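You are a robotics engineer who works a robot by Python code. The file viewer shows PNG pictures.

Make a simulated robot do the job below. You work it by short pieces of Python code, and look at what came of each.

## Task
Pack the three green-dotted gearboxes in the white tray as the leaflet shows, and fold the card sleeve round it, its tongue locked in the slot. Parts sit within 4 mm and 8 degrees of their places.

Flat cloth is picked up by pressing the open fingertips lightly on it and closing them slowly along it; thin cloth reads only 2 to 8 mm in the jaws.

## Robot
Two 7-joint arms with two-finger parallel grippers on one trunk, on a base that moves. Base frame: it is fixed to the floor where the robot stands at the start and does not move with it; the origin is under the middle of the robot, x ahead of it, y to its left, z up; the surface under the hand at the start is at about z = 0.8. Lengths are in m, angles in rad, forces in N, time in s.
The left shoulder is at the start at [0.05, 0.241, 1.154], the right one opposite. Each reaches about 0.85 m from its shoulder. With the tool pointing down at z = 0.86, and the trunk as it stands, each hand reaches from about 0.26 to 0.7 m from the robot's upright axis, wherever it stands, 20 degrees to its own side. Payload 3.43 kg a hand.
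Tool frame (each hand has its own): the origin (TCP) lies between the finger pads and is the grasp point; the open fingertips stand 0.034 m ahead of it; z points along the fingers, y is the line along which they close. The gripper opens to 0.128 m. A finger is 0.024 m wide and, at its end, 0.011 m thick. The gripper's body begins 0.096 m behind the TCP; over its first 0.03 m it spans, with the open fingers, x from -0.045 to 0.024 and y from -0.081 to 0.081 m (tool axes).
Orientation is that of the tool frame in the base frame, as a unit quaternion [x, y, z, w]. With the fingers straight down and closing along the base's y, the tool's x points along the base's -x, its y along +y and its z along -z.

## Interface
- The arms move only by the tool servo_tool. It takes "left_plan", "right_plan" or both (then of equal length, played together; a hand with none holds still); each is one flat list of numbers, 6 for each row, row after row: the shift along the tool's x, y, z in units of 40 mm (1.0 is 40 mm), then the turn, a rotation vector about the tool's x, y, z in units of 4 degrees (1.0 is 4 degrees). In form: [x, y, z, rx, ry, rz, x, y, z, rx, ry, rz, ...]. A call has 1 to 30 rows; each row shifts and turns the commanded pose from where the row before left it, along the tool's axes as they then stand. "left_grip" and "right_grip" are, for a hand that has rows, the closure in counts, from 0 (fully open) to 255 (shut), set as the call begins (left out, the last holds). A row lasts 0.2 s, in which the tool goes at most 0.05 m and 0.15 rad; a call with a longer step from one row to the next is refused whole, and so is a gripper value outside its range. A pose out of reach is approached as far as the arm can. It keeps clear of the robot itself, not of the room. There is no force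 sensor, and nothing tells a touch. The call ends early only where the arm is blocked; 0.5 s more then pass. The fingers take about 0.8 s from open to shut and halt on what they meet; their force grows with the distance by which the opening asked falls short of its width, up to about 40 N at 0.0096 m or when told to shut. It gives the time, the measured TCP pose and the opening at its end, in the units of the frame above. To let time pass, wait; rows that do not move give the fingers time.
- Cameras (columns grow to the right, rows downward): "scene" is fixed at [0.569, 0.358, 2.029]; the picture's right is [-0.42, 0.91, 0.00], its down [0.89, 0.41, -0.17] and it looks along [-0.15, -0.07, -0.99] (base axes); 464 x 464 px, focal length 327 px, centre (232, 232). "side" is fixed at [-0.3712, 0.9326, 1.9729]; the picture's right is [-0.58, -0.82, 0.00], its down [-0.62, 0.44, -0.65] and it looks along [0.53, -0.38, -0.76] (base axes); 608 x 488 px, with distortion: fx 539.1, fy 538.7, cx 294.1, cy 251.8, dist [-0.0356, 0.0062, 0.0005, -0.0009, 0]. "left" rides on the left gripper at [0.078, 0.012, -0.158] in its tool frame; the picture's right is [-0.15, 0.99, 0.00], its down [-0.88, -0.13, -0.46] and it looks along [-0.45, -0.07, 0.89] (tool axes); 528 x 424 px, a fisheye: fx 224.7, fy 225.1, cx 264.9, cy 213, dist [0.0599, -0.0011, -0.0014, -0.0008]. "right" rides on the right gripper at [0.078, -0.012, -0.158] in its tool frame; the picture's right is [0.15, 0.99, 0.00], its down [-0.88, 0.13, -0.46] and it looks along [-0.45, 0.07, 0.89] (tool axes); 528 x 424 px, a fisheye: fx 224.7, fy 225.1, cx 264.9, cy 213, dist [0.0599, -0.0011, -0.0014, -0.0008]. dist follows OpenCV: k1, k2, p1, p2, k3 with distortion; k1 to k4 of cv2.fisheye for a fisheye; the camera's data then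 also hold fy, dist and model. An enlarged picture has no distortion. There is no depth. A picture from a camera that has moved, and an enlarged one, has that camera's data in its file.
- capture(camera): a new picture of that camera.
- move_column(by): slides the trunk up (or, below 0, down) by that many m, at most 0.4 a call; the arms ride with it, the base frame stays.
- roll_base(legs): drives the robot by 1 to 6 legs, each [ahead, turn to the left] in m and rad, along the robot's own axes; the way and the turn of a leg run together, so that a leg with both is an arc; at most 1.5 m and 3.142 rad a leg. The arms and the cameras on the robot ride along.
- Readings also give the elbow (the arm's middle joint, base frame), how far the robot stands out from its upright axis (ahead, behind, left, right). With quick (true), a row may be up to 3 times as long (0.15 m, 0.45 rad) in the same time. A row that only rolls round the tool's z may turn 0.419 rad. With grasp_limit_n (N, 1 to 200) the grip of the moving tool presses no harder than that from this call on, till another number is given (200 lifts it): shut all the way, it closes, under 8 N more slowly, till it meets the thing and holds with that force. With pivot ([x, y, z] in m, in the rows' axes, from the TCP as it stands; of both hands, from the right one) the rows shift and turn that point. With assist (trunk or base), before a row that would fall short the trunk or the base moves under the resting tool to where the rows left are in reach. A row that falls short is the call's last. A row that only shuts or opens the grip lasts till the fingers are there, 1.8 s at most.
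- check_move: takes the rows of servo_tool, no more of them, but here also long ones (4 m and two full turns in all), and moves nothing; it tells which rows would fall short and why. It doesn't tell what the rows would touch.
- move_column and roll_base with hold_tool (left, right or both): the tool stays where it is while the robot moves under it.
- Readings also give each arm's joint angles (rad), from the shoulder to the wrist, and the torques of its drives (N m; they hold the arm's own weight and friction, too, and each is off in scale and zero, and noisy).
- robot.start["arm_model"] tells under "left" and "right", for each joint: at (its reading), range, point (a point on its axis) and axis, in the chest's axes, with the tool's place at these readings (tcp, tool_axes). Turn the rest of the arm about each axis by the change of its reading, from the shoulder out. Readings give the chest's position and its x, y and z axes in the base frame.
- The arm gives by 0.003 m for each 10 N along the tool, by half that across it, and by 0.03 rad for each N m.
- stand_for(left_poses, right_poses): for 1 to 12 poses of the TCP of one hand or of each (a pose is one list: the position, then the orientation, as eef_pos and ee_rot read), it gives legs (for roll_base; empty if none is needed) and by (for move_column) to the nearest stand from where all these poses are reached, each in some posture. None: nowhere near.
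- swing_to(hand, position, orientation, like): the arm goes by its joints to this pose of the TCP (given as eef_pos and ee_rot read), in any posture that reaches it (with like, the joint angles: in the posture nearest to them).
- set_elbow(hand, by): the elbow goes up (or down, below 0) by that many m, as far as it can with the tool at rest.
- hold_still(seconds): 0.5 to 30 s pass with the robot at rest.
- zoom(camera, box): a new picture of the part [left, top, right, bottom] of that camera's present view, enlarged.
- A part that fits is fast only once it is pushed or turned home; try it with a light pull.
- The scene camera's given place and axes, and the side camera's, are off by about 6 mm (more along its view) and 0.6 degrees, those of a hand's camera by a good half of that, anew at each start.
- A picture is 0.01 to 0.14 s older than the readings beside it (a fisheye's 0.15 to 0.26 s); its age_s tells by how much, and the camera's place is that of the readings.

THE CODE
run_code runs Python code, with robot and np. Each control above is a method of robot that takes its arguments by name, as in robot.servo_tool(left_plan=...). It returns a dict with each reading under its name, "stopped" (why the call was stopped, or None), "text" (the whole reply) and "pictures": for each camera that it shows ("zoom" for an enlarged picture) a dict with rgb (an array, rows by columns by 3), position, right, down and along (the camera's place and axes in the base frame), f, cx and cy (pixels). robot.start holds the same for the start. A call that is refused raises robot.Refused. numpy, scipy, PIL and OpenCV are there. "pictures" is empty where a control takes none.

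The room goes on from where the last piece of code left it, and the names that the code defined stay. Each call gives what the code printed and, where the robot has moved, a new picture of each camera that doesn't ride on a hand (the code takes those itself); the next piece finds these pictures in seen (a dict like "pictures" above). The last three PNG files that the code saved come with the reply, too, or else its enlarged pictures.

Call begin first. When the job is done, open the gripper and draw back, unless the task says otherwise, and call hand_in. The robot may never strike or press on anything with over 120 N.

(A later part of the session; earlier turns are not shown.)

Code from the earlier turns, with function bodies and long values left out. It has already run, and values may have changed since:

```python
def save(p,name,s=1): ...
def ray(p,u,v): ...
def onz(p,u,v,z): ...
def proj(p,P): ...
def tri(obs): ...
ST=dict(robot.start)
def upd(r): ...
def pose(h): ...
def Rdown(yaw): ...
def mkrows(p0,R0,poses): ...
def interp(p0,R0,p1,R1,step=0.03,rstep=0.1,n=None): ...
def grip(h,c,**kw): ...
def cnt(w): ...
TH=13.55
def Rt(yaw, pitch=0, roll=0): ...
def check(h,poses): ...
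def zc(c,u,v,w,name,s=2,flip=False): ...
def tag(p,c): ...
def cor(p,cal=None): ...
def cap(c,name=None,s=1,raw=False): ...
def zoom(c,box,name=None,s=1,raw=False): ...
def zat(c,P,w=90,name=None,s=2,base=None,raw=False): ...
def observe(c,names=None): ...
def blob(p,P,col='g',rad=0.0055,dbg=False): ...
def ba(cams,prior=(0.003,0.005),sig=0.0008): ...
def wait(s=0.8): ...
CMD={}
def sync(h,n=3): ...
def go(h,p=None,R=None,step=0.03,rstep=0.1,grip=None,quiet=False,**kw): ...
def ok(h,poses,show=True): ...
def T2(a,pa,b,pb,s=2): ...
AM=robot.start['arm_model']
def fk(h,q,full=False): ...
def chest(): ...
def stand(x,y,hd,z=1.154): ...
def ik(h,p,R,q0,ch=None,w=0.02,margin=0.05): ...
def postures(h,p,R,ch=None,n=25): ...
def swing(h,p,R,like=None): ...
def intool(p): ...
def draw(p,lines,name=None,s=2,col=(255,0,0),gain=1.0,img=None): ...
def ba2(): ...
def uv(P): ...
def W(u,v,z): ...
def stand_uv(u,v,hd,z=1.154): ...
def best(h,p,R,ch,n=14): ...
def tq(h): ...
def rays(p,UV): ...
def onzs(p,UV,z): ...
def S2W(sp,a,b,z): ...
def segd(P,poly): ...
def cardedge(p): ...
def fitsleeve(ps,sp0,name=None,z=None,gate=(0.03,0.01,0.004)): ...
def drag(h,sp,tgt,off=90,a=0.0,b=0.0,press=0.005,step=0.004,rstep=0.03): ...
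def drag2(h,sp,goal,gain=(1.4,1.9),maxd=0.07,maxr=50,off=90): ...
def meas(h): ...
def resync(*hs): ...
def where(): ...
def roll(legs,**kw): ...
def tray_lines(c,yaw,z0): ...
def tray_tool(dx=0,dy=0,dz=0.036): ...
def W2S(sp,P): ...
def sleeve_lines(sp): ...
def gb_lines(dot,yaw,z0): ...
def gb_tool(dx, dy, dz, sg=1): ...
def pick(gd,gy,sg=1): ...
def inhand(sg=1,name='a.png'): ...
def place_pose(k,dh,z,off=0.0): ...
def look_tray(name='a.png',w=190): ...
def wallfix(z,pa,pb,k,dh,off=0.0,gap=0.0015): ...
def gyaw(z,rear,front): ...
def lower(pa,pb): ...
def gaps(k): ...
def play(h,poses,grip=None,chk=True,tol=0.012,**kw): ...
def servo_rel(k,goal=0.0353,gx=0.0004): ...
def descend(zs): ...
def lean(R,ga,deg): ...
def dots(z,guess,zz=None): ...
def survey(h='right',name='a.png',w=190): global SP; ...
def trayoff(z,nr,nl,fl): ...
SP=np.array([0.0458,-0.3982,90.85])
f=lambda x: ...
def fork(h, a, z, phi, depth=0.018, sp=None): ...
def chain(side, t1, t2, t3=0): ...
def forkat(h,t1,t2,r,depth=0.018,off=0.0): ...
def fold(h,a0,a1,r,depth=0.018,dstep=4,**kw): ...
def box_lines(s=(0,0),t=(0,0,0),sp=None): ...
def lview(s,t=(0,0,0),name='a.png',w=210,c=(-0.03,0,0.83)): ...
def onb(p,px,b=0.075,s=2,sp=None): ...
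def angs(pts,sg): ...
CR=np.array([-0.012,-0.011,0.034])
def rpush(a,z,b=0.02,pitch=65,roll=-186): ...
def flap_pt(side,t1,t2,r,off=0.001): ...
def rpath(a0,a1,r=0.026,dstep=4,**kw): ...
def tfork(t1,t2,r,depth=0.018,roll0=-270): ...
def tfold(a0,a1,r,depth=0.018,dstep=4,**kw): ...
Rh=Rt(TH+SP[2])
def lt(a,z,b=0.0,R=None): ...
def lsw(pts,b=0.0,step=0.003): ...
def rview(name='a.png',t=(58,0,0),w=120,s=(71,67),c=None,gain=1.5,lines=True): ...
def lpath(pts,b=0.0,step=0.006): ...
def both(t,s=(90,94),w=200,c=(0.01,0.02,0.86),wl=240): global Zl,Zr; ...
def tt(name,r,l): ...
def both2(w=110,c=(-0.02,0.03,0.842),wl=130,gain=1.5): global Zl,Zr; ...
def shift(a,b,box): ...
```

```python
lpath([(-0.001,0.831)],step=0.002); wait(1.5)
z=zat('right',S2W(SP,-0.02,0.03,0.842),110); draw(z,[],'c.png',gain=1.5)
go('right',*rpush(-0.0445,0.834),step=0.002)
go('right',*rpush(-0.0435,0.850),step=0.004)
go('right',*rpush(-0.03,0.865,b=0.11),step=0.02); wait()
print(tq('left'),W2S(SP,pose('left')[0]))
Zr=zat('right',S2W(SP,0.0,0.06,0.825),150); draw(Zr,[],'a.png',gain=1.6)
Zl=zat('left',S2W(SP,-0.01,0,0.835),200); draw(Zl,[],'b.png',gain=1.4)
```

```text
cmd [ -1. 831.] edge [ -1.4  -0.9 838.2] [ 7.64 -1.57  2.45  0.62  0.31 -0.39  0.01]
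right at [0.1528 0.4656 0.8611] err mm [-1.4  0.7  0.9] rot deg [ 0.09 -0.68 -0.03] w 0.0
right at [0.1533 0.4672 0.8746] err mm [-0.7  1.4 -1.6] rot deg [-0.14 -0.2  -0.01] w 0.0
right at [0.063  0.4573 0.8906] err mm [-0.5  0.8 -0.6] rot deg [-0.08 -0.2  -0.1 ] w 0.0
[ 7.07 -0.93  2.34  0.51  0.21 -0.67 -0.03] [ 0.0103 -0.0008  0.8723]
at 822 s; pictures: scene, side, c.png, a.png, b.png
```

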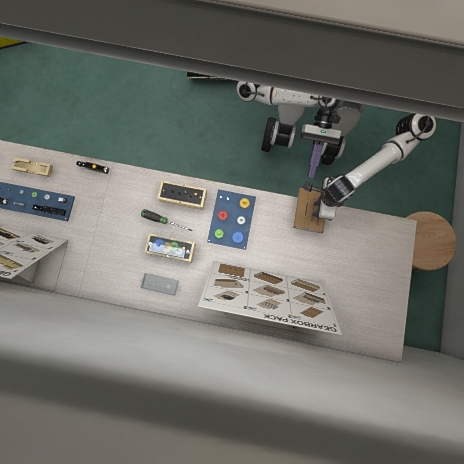

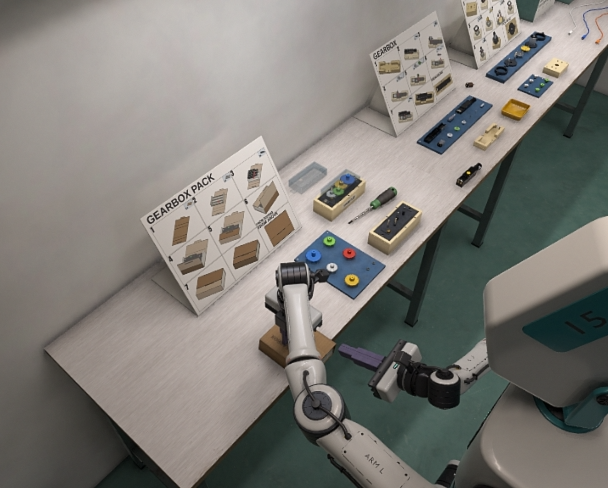

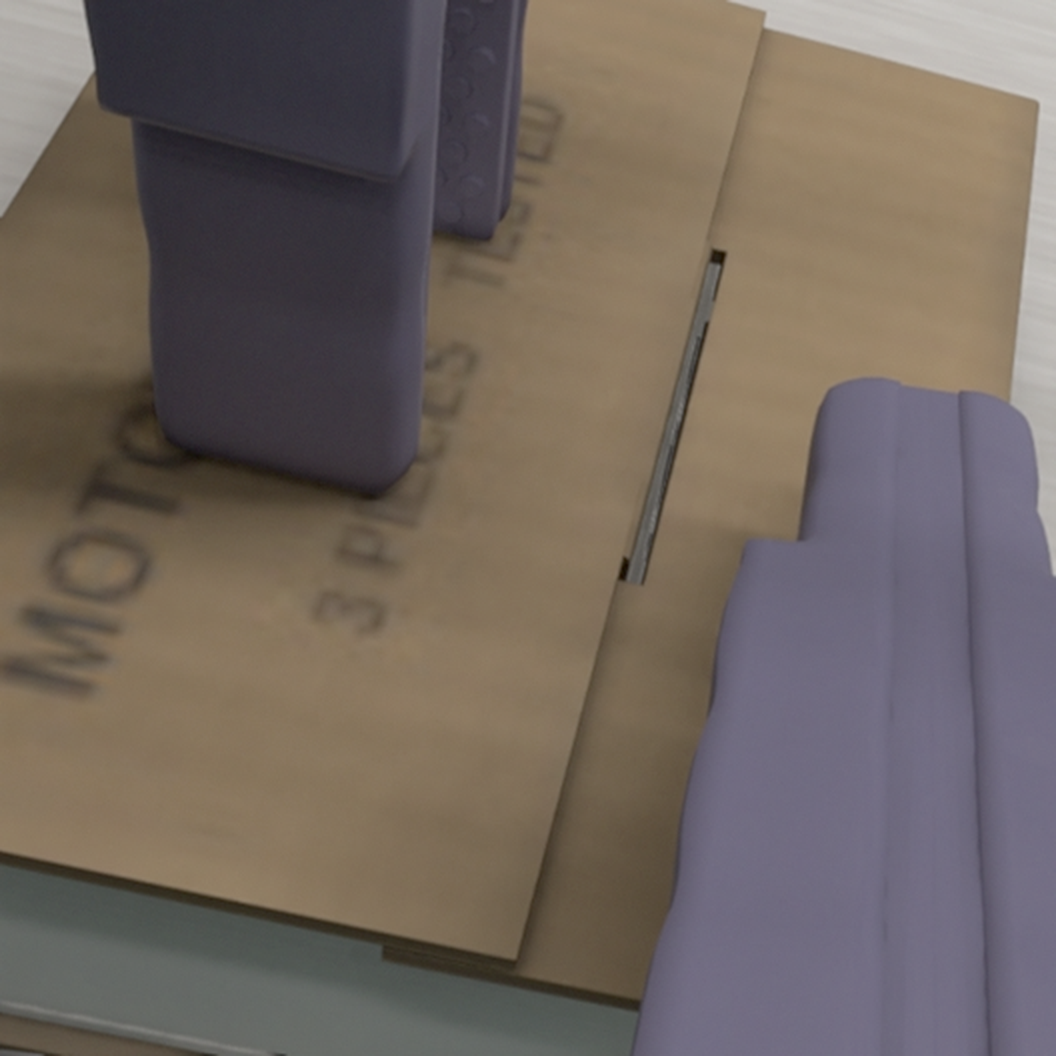

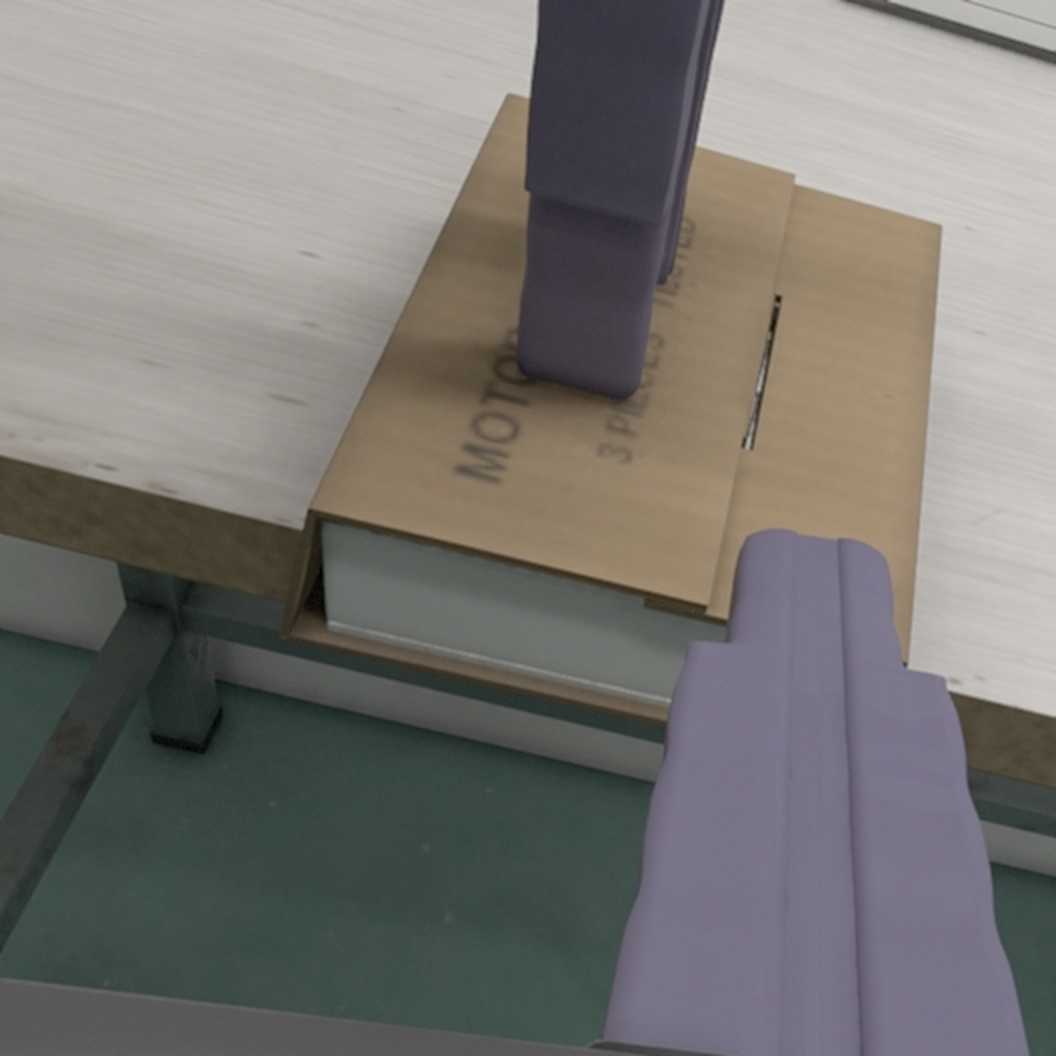

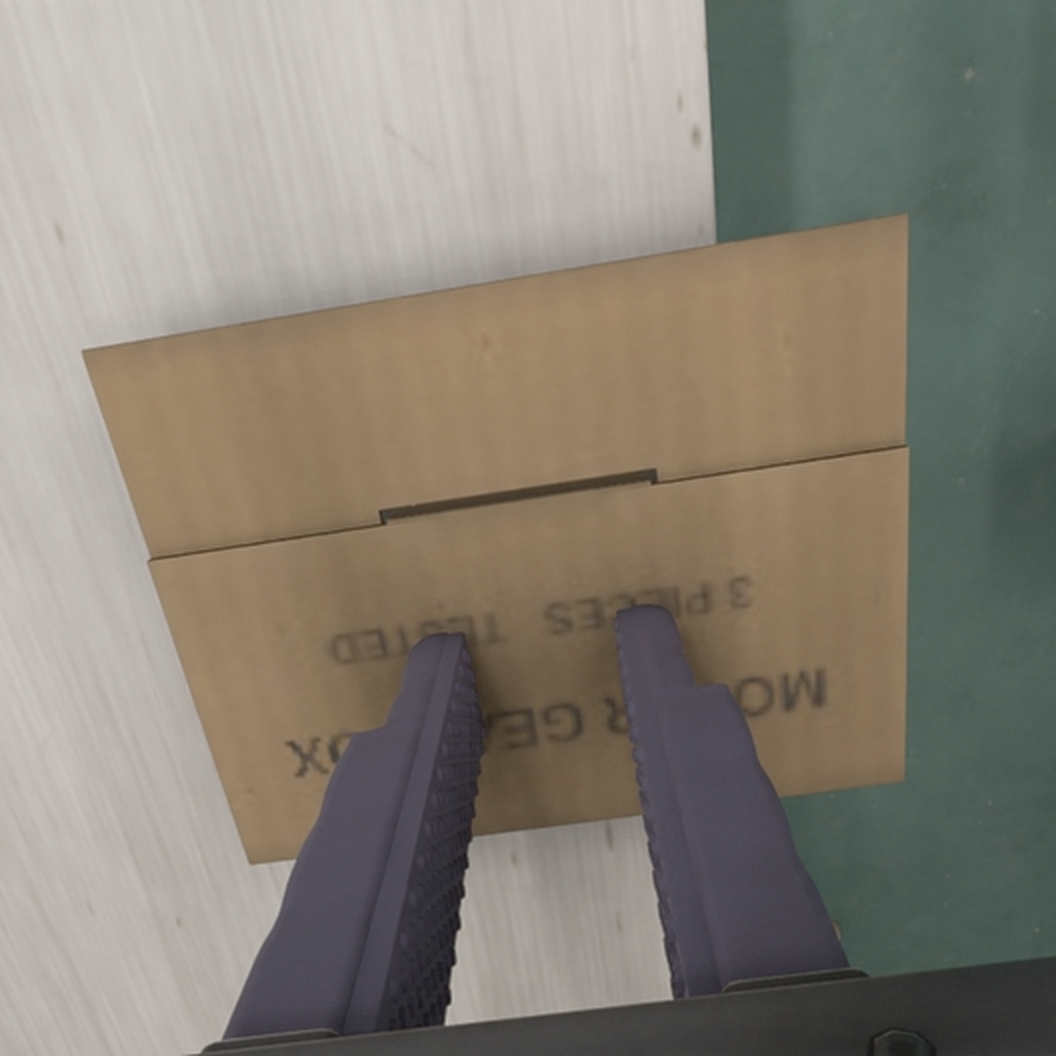

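```python
Rv=Rt(TH+SP[2]-90,88,-180)
go('right',S2W(SP,-0.015,0.150,0.86),Rv,step=0.02)
grip('right',0)
go('right',S2W(SP,-0.012,0.145,0.805),Rv,step=0.02); wait()
def endview(name='a.png',w=130,gain=1.7):
    global Zr
    Zr=zat('right',S2W(SP,-0.004,0.075,0.82),w); draw(Zr,[],name,gain=gain)
endview()
```

```text
right at [0.0424 0.4783 0.8592] err mm [-0.7  1.5 -0.8] rot deg [ 0.12 -0.27 -0.1 ] w 0.0
right width 0.128
right at [0.0477 0.4815 0.8036] err mm [ 0.5  0.6 -1.4] rot deg [ 0.1  -0.11  0.06] w 0.128
at 827 s; pictures: scene, side, a.png
```

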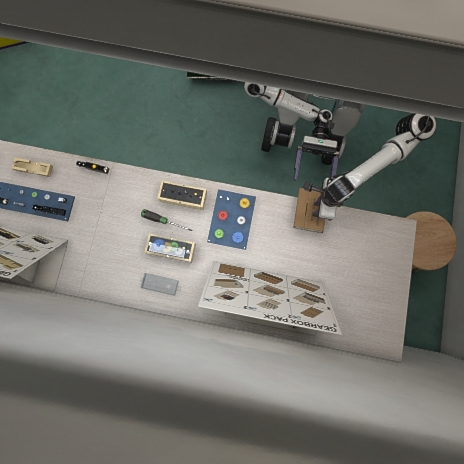

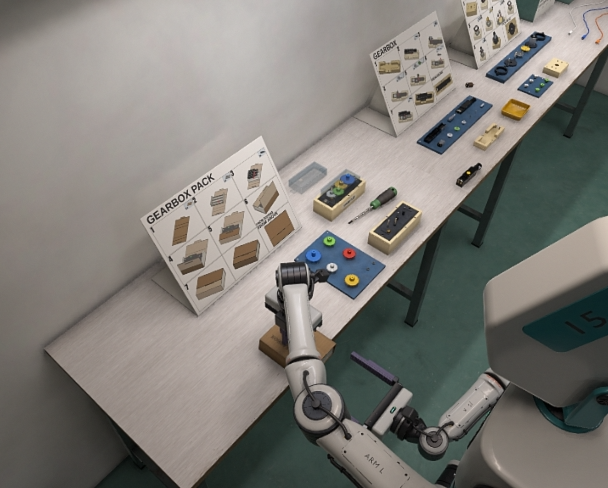

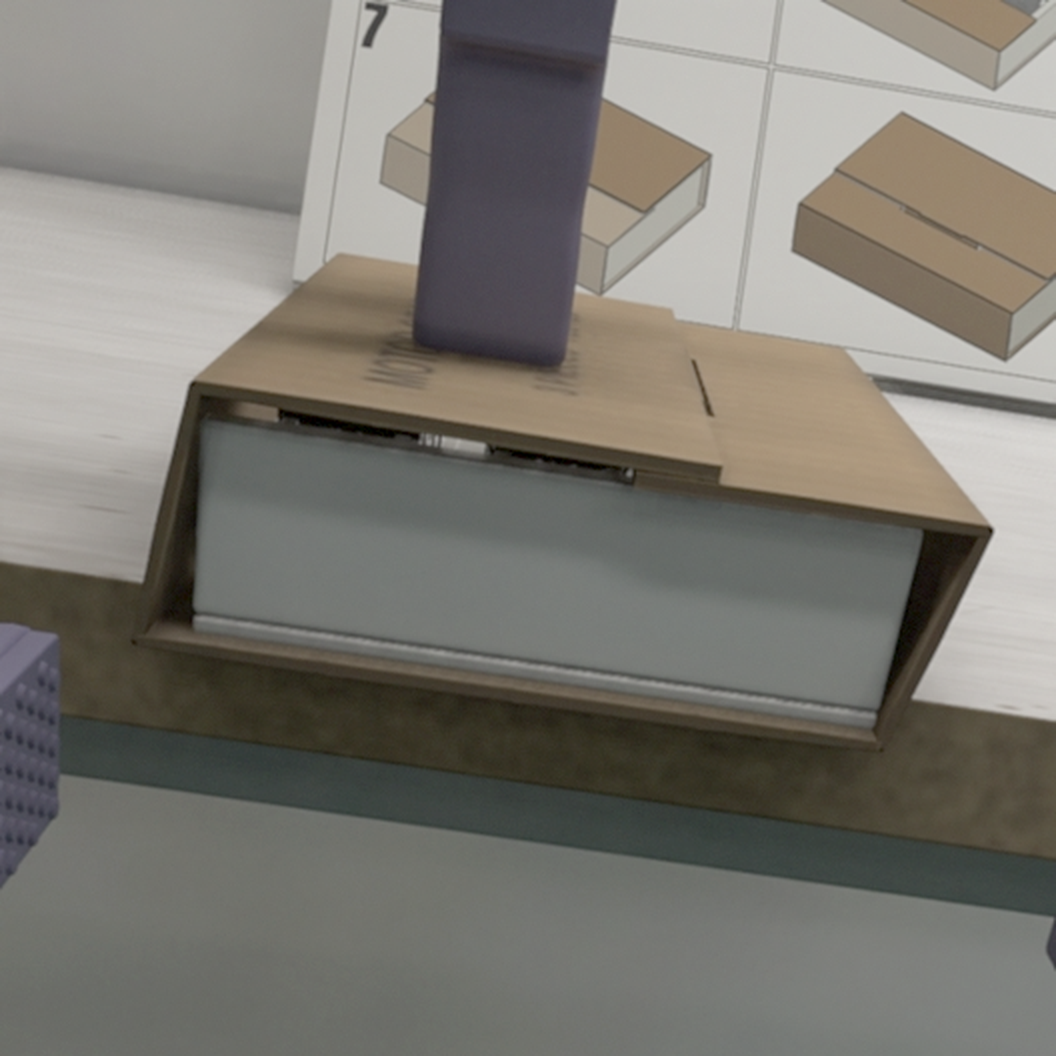

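```python
def endmeas(P,b=0.074):
    for n,px in P: print(n,np.round(onb(Zr,px,b if not n.startswith('tray') else b-0.003)*1e3,1),end='; ')
    print()
endmeas([('H3',(142,636)),('H4',(197,388)),('H2',(985,533)),('H1',(879,744)),('H5',(721,470)),('trayTL',(203,421)),('trayBL',(194,628)),('trayTR',(921,531)),('trayBR',(876,726))])
lpath([(0.006,0.831)],step=0.0015)
endview()
```

```text
H3 [ 50.7 801.7]; H4 [ 44.2 837.3]; H2 [-64.9 834.6]; H1 [-57.9 801.8]; H5 [-27.1 837.4]; trayTL [ 43.8 832.5]; trayBL [ 43.9 803. ]; trayTR [-56.8 832.8]; trayBR [-57.5 803.4]; 
cmd [  6. 831.] edge [  1.5  -1.5 838.9] [ 7.17  3.76  0.9  -0.39 -0.89  1.01 -0.05]
at 829 s; pictures: scene, side, a.png
```

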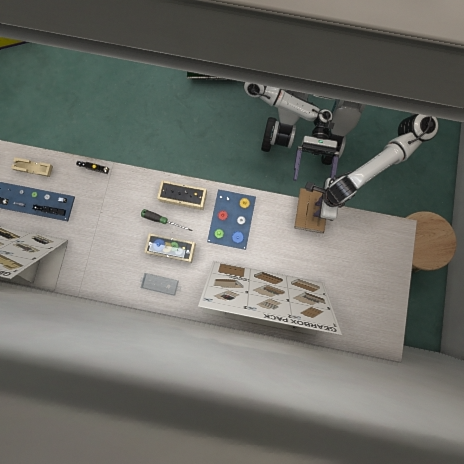

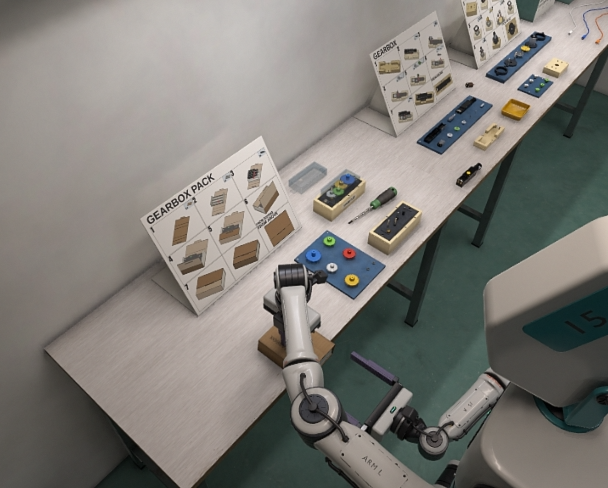

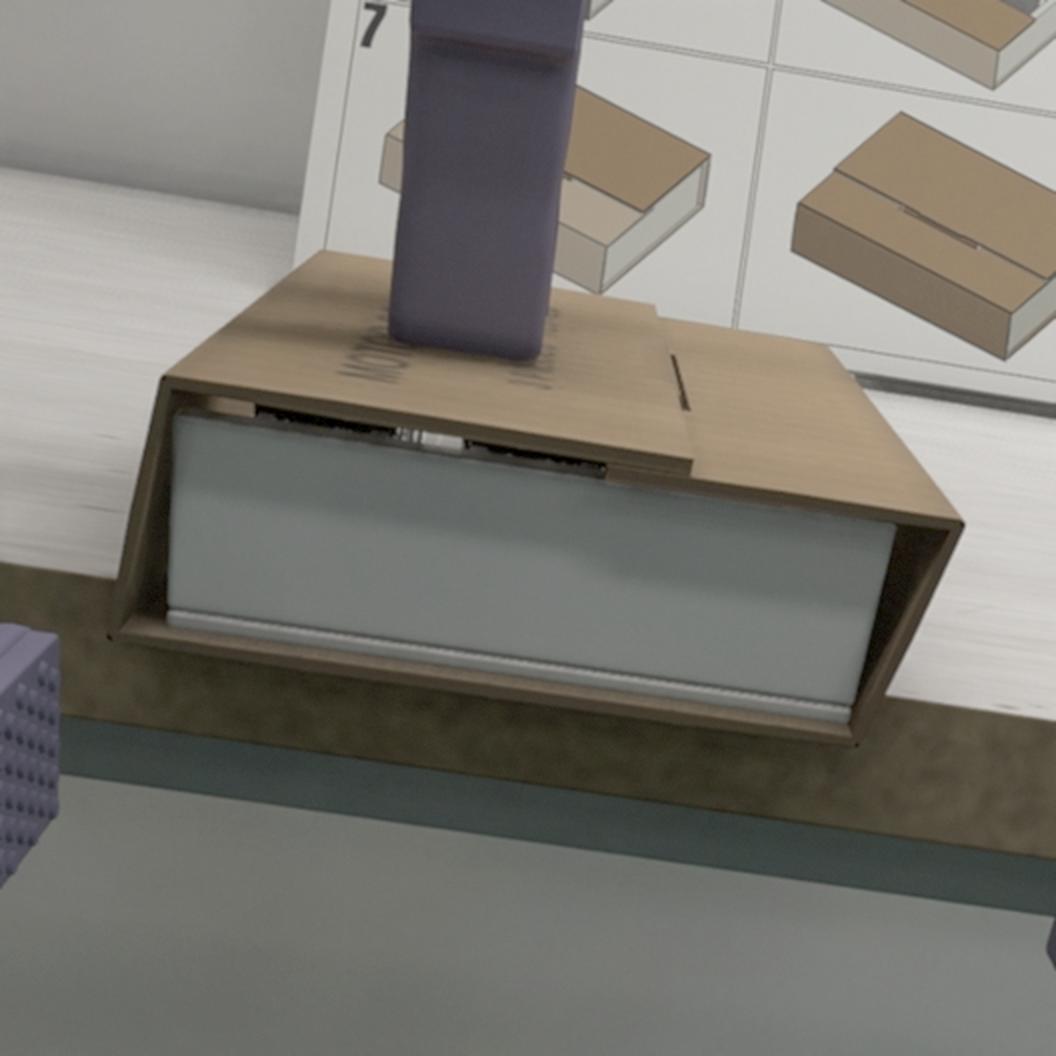

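```python
lpath([(0.003,0.834),(0.0025,0.839),(0.0025,0.845)],step=0.0015)
endview()
```

```text
cmd [  2.5 845. ] edge [  2.1  -3.2 844.8] [12.81 -0.35  5.37  1.26  0.04 -0.02  0.02]
at 832 s; pictures: scene, side, a.png
```

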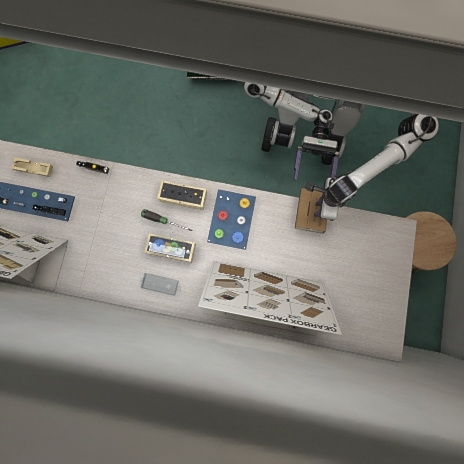

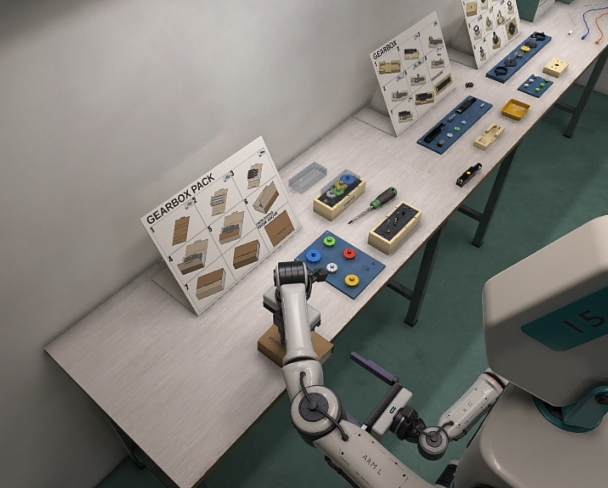

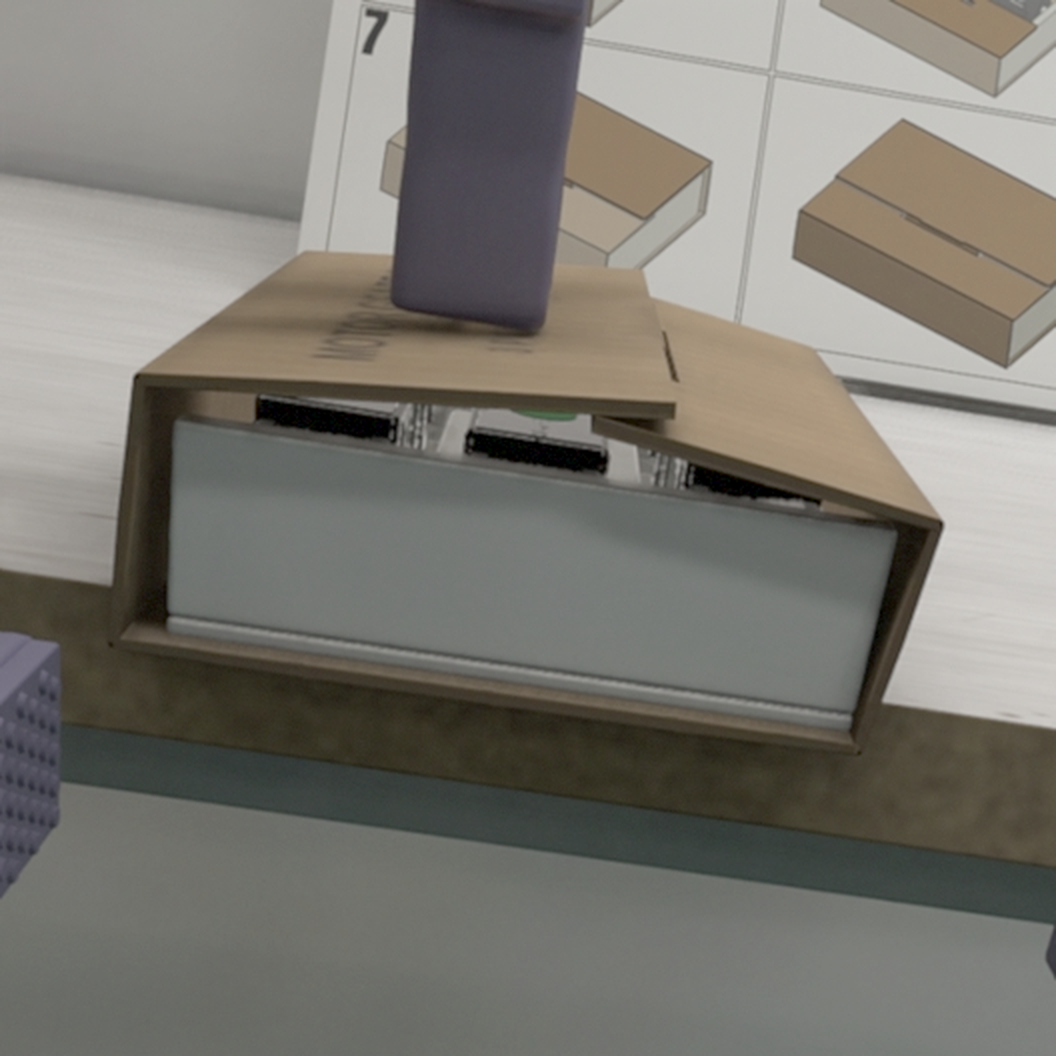

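```python
endmeas([('H3',(120,642)),('H4',(141,381)),('H2',(936,526)),('H1',(855,746)),('H5',(674,410)),('Send',(593,423)),('trayTL',(175,420)),('trayBL',(168,630))])
lpath([(0.003,0.849)],step=0.001)
endview()
```

```text
H3 [ 53.6 800.4]; H4 [ 51.4 837. ]; H2 [-57.8 834.4]; H1 [-54.3 801.1]; H5 [-19.2 844.1]; Send [ -8.8 840.8]; trayTL [ 47.4 831.9]; trayBL [ 47.4 802.2]; 
cmd [  3. 849.] edge [  1.9  -2.7 848.2] [12.99 -1.08  5.51  1.49  0.08 -0.05  0.02]
at 835 s; pictures: scene, side, a.png
```

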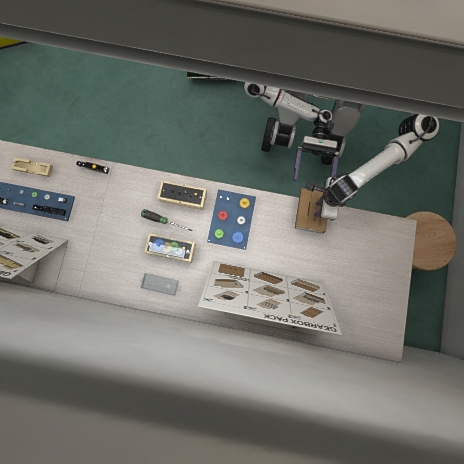

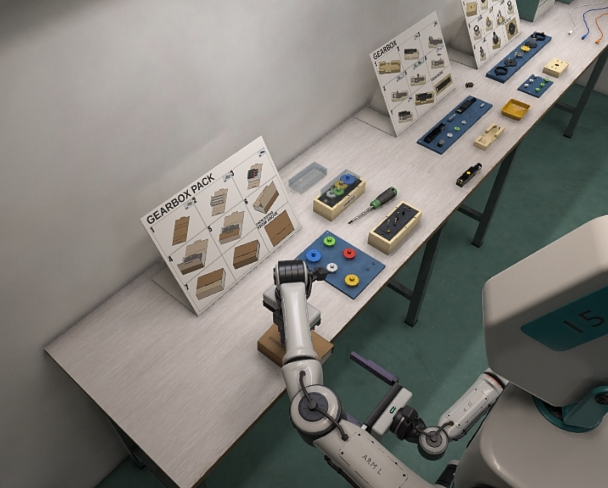

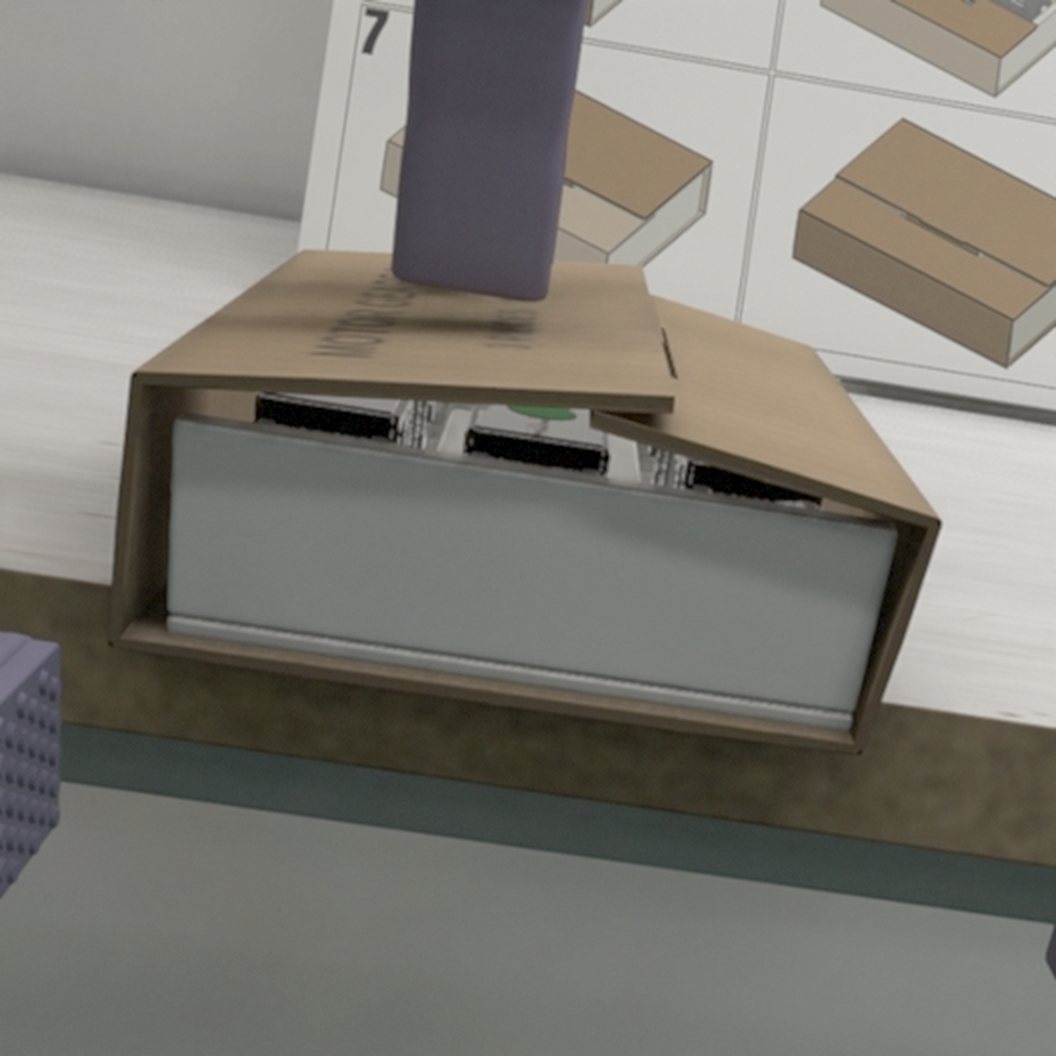

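```python
go('left',S2W(SP,0.0,0.0,0.93),Rh,step=0.015)
print(np.round(ST['left_joint angles'],2) if 'left_joint angles' in ST else [k for k in ST])
print([ (j['range']) for j in robot.start['arm_model']['left']['joints']] if 'joints' in robot.start['arm_model']['left'] else robot.start['arm_model']['left'].keys())
for y in (0,180):
    print(y, ok('left',[(S2W(SP,0,0,0.93),Rt(TH+SP[2]-90+y))]) if False else '')
wait(); endview()
```

```text
left at [0.1857 0.5287 0.9288] err mm [ 1.1  0.1 -1.2] rot deg [-0.16 -0.02  0.14] w 0.0302
[ 1.5  -0.06 -1.35  0.7  -1.79  1.66 -0.78]
dict_keys(['at', 'range', 'point', 'axis', 'slides', 'tcp', 'tool_axes'])
0 
180 
at 837 s; pictures: scene, side, a.png
```

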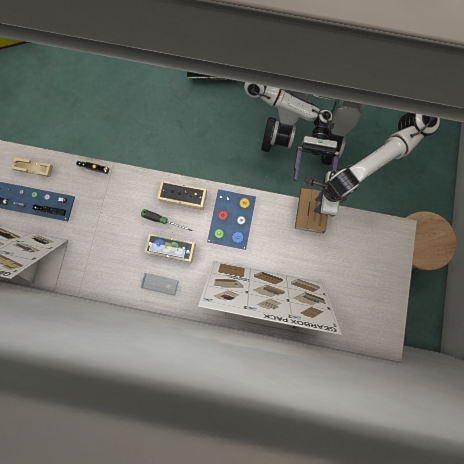

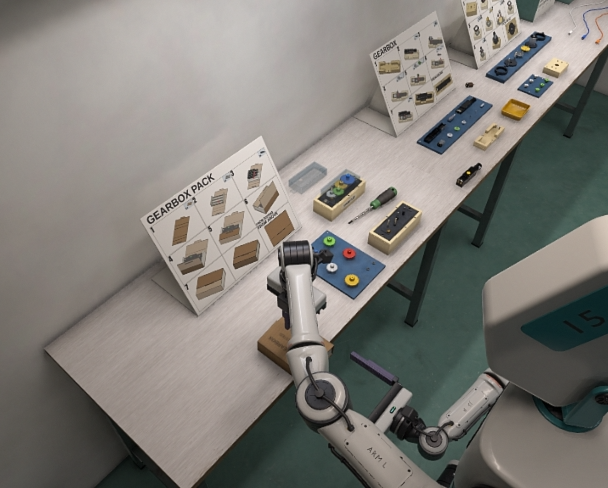

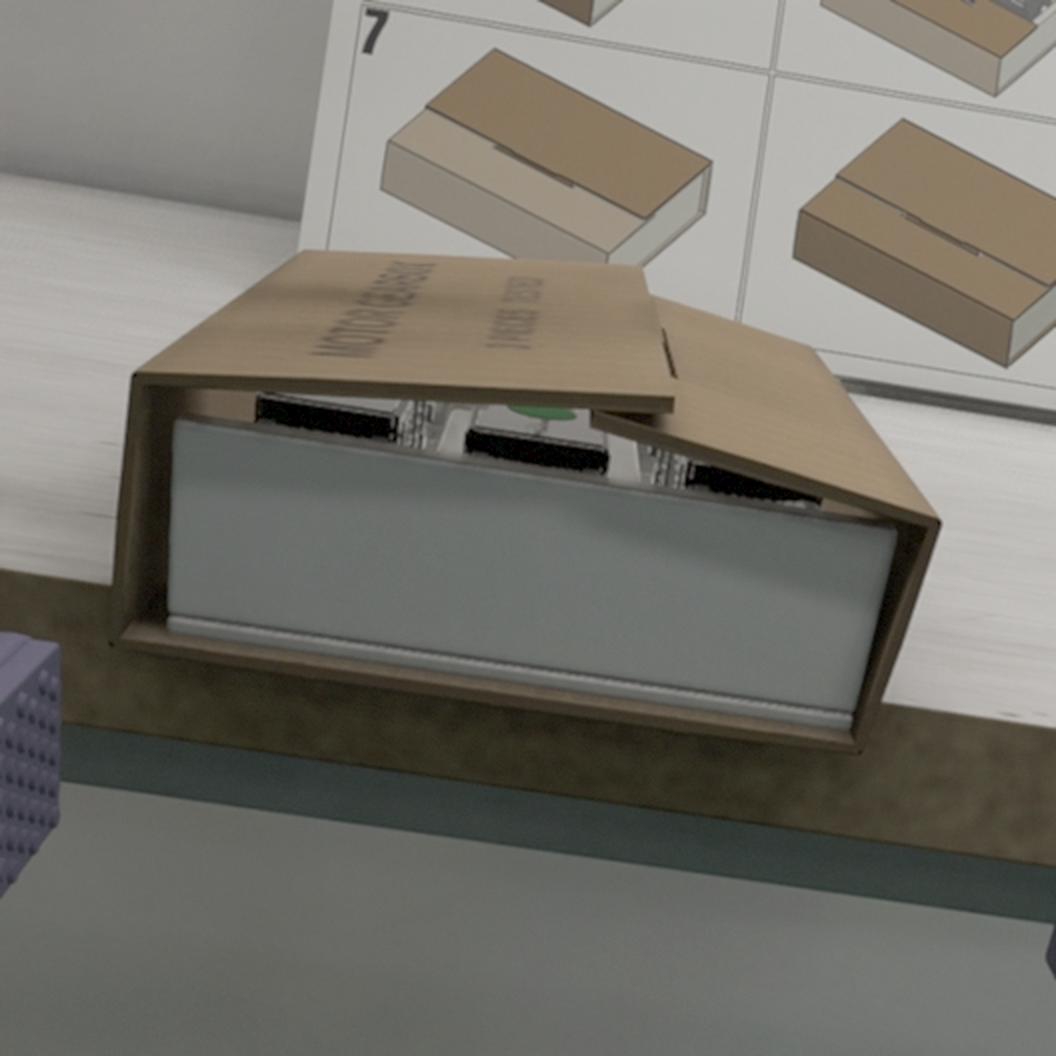

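```python
z=zat('right',S2W(SP,-0.018,0.05,0.84),50); draw(z,[],'a.png',gain=2.0)
Zl=zat('left',S2W(SP,-0.005,0,0.835),170); draw(Zl,[],'b.png',gain=1.3)
print(AM['left']['range'])
p0,R0=CMD['left']
for y,dy in ((0,-90),(180,-90)):
    ya=TH+SP[2]-90+y
    ym=(TH+SP[2]+ya)/2
    seq=[(S2W(SP,0,0,0.93),Rt(ym)),(S2W(SP,0,0,0.93),Rt(ya)),(S2W(SP,0,0,0.838),Rt(ya)),(S2W(SP,0,0,0.85),Rt(ya)),(W(0.11,-0.29,0.85),Rt(ya-45)),(W(0.179,-0.179,0.85),Rt(ya-90.85)),(W(0.179,-0.179,0.838),Rt(ya-90.85)),(W(0.179,-0.179,0.93),Rt(ya-90.85))]
    print(y,ok('left',seq))
where()
```

```text
[[-1.15192, 2.96706], [-0.40143, 2.56563], [-2.56563, 2.56563], [0.03491, 2.51327], [-2.86234, 2.86234], [-2.00713, 2.00713], [-3.00197, 3.00197]]
left hand would fall short: row 5, 6, 7, 8 (row 5: joint 7 at its end (1 is at the shoulder); short by 0.055 m and 0.349 rad; no clear posture reaches the last pose from here; it does with the base 0.2 m ahead and 0.0 to the left; it does with the tool turned by [0.122, -0.506, 0.0] rad about the base axes; with assist the robot looks for a place from which the rows are in reach)
0 False
left hand would fall short: row 5, 6, 7, 8 (row 5: joint 4 at its end (1 is at the shoulder); short by 0.021 m and 0.122 rad; no clear posture reaches the last pose from here; it does with the base 0.2 m ahead and 0.0 to the left; it does with the tool turned by [0.122, -0.506, 0.0] rad about the base axes; with assist the robot looks for a place from which the rows are in reach)
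180 False
robot uv [-0.5448 -0.4     1.1579] heading -1.25 stands out [0.656, 0.28, 0.295, 0.357]
at 837 s; pictures: scene, side, a.png, b.png
```

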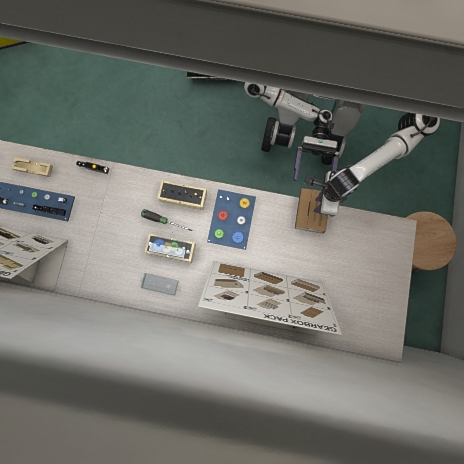

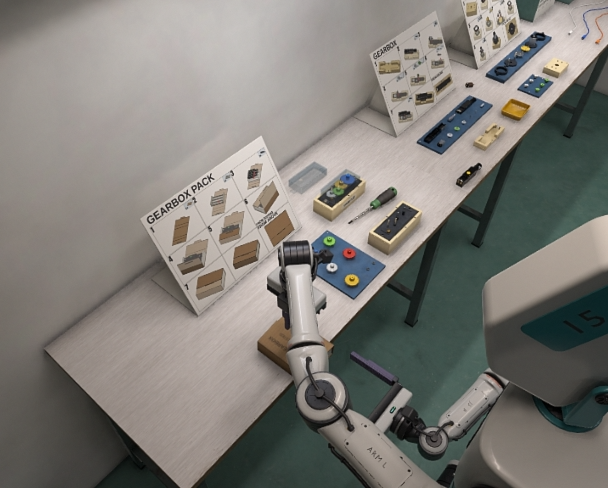

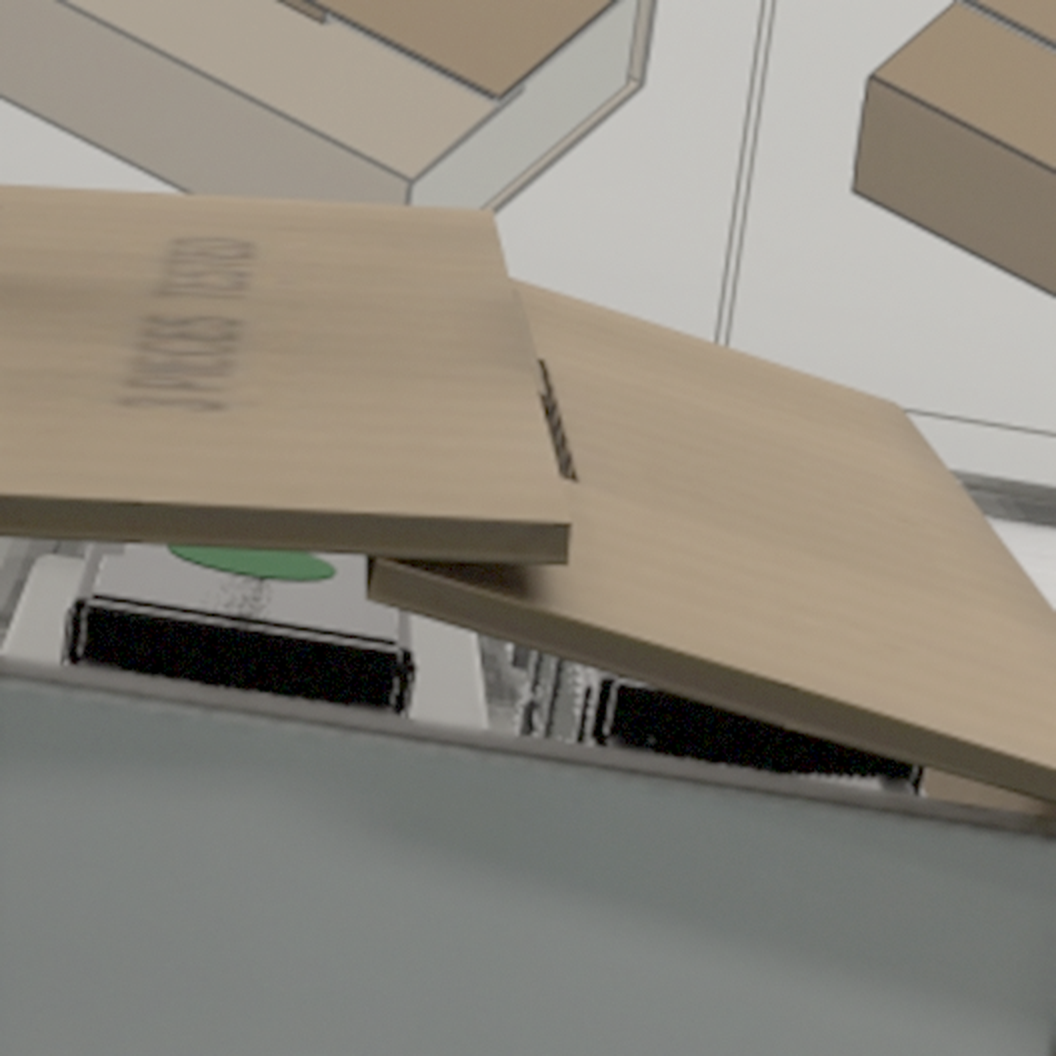

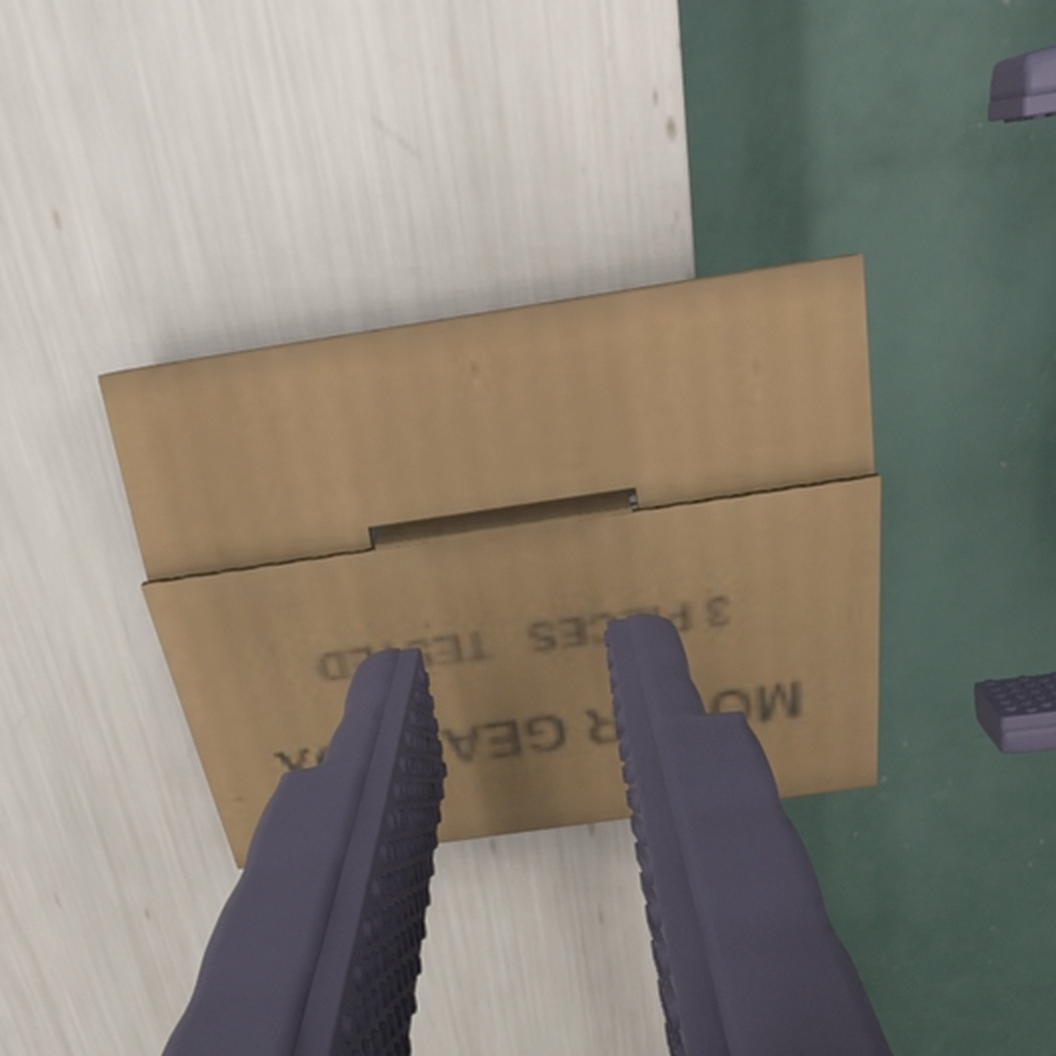

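```python
def onzS(p,px,z):
    o,d=ray(p,px[0]/2,px[1]/2); return W2S(SP,o+d*(z-o[2])/d[2])
for n,px,z in [('H2n',(862,255),.8358),('H2f',(99,376),.8358),('H4n',(877,785),.8382),('H4f',(238,868),.8382),('H5n',(880,476),.8458),('H5f',(143,585),.8458)]: print(n,np.round(onzS(Zl,px,z)*1e3,1))
grip('left',0)
ya=TH+SP[2]+90
go('left',S2W(SP,0,0,0.93),Rt(ya),rstep=0.14)
wait()
pl=cap('left'); draw(pl,box_lines((84,88),(93.4,80.3,94)),'b.png',gain=1.3)
endview(w=200)
```

```text
H2n [-57.   71.9 835.8]
H2f [-56.3 -77.9 835.8]
H4n [ 54.9  72.8 838.2]
H4f [ 55.6 -77.6 838.2]
H5n [-17.2  72.3 845.8]
H5f [-16.3 -77.7 845.8]
left width 0.1281
left at [0.1861 0.5289 0.93  ] err mm [1.5 0.3 0. ] rot deg [-0.1  -0.13  0.3 ] w 0.1281
at 842 s; pictures: scene, side, b.png, a.png
```

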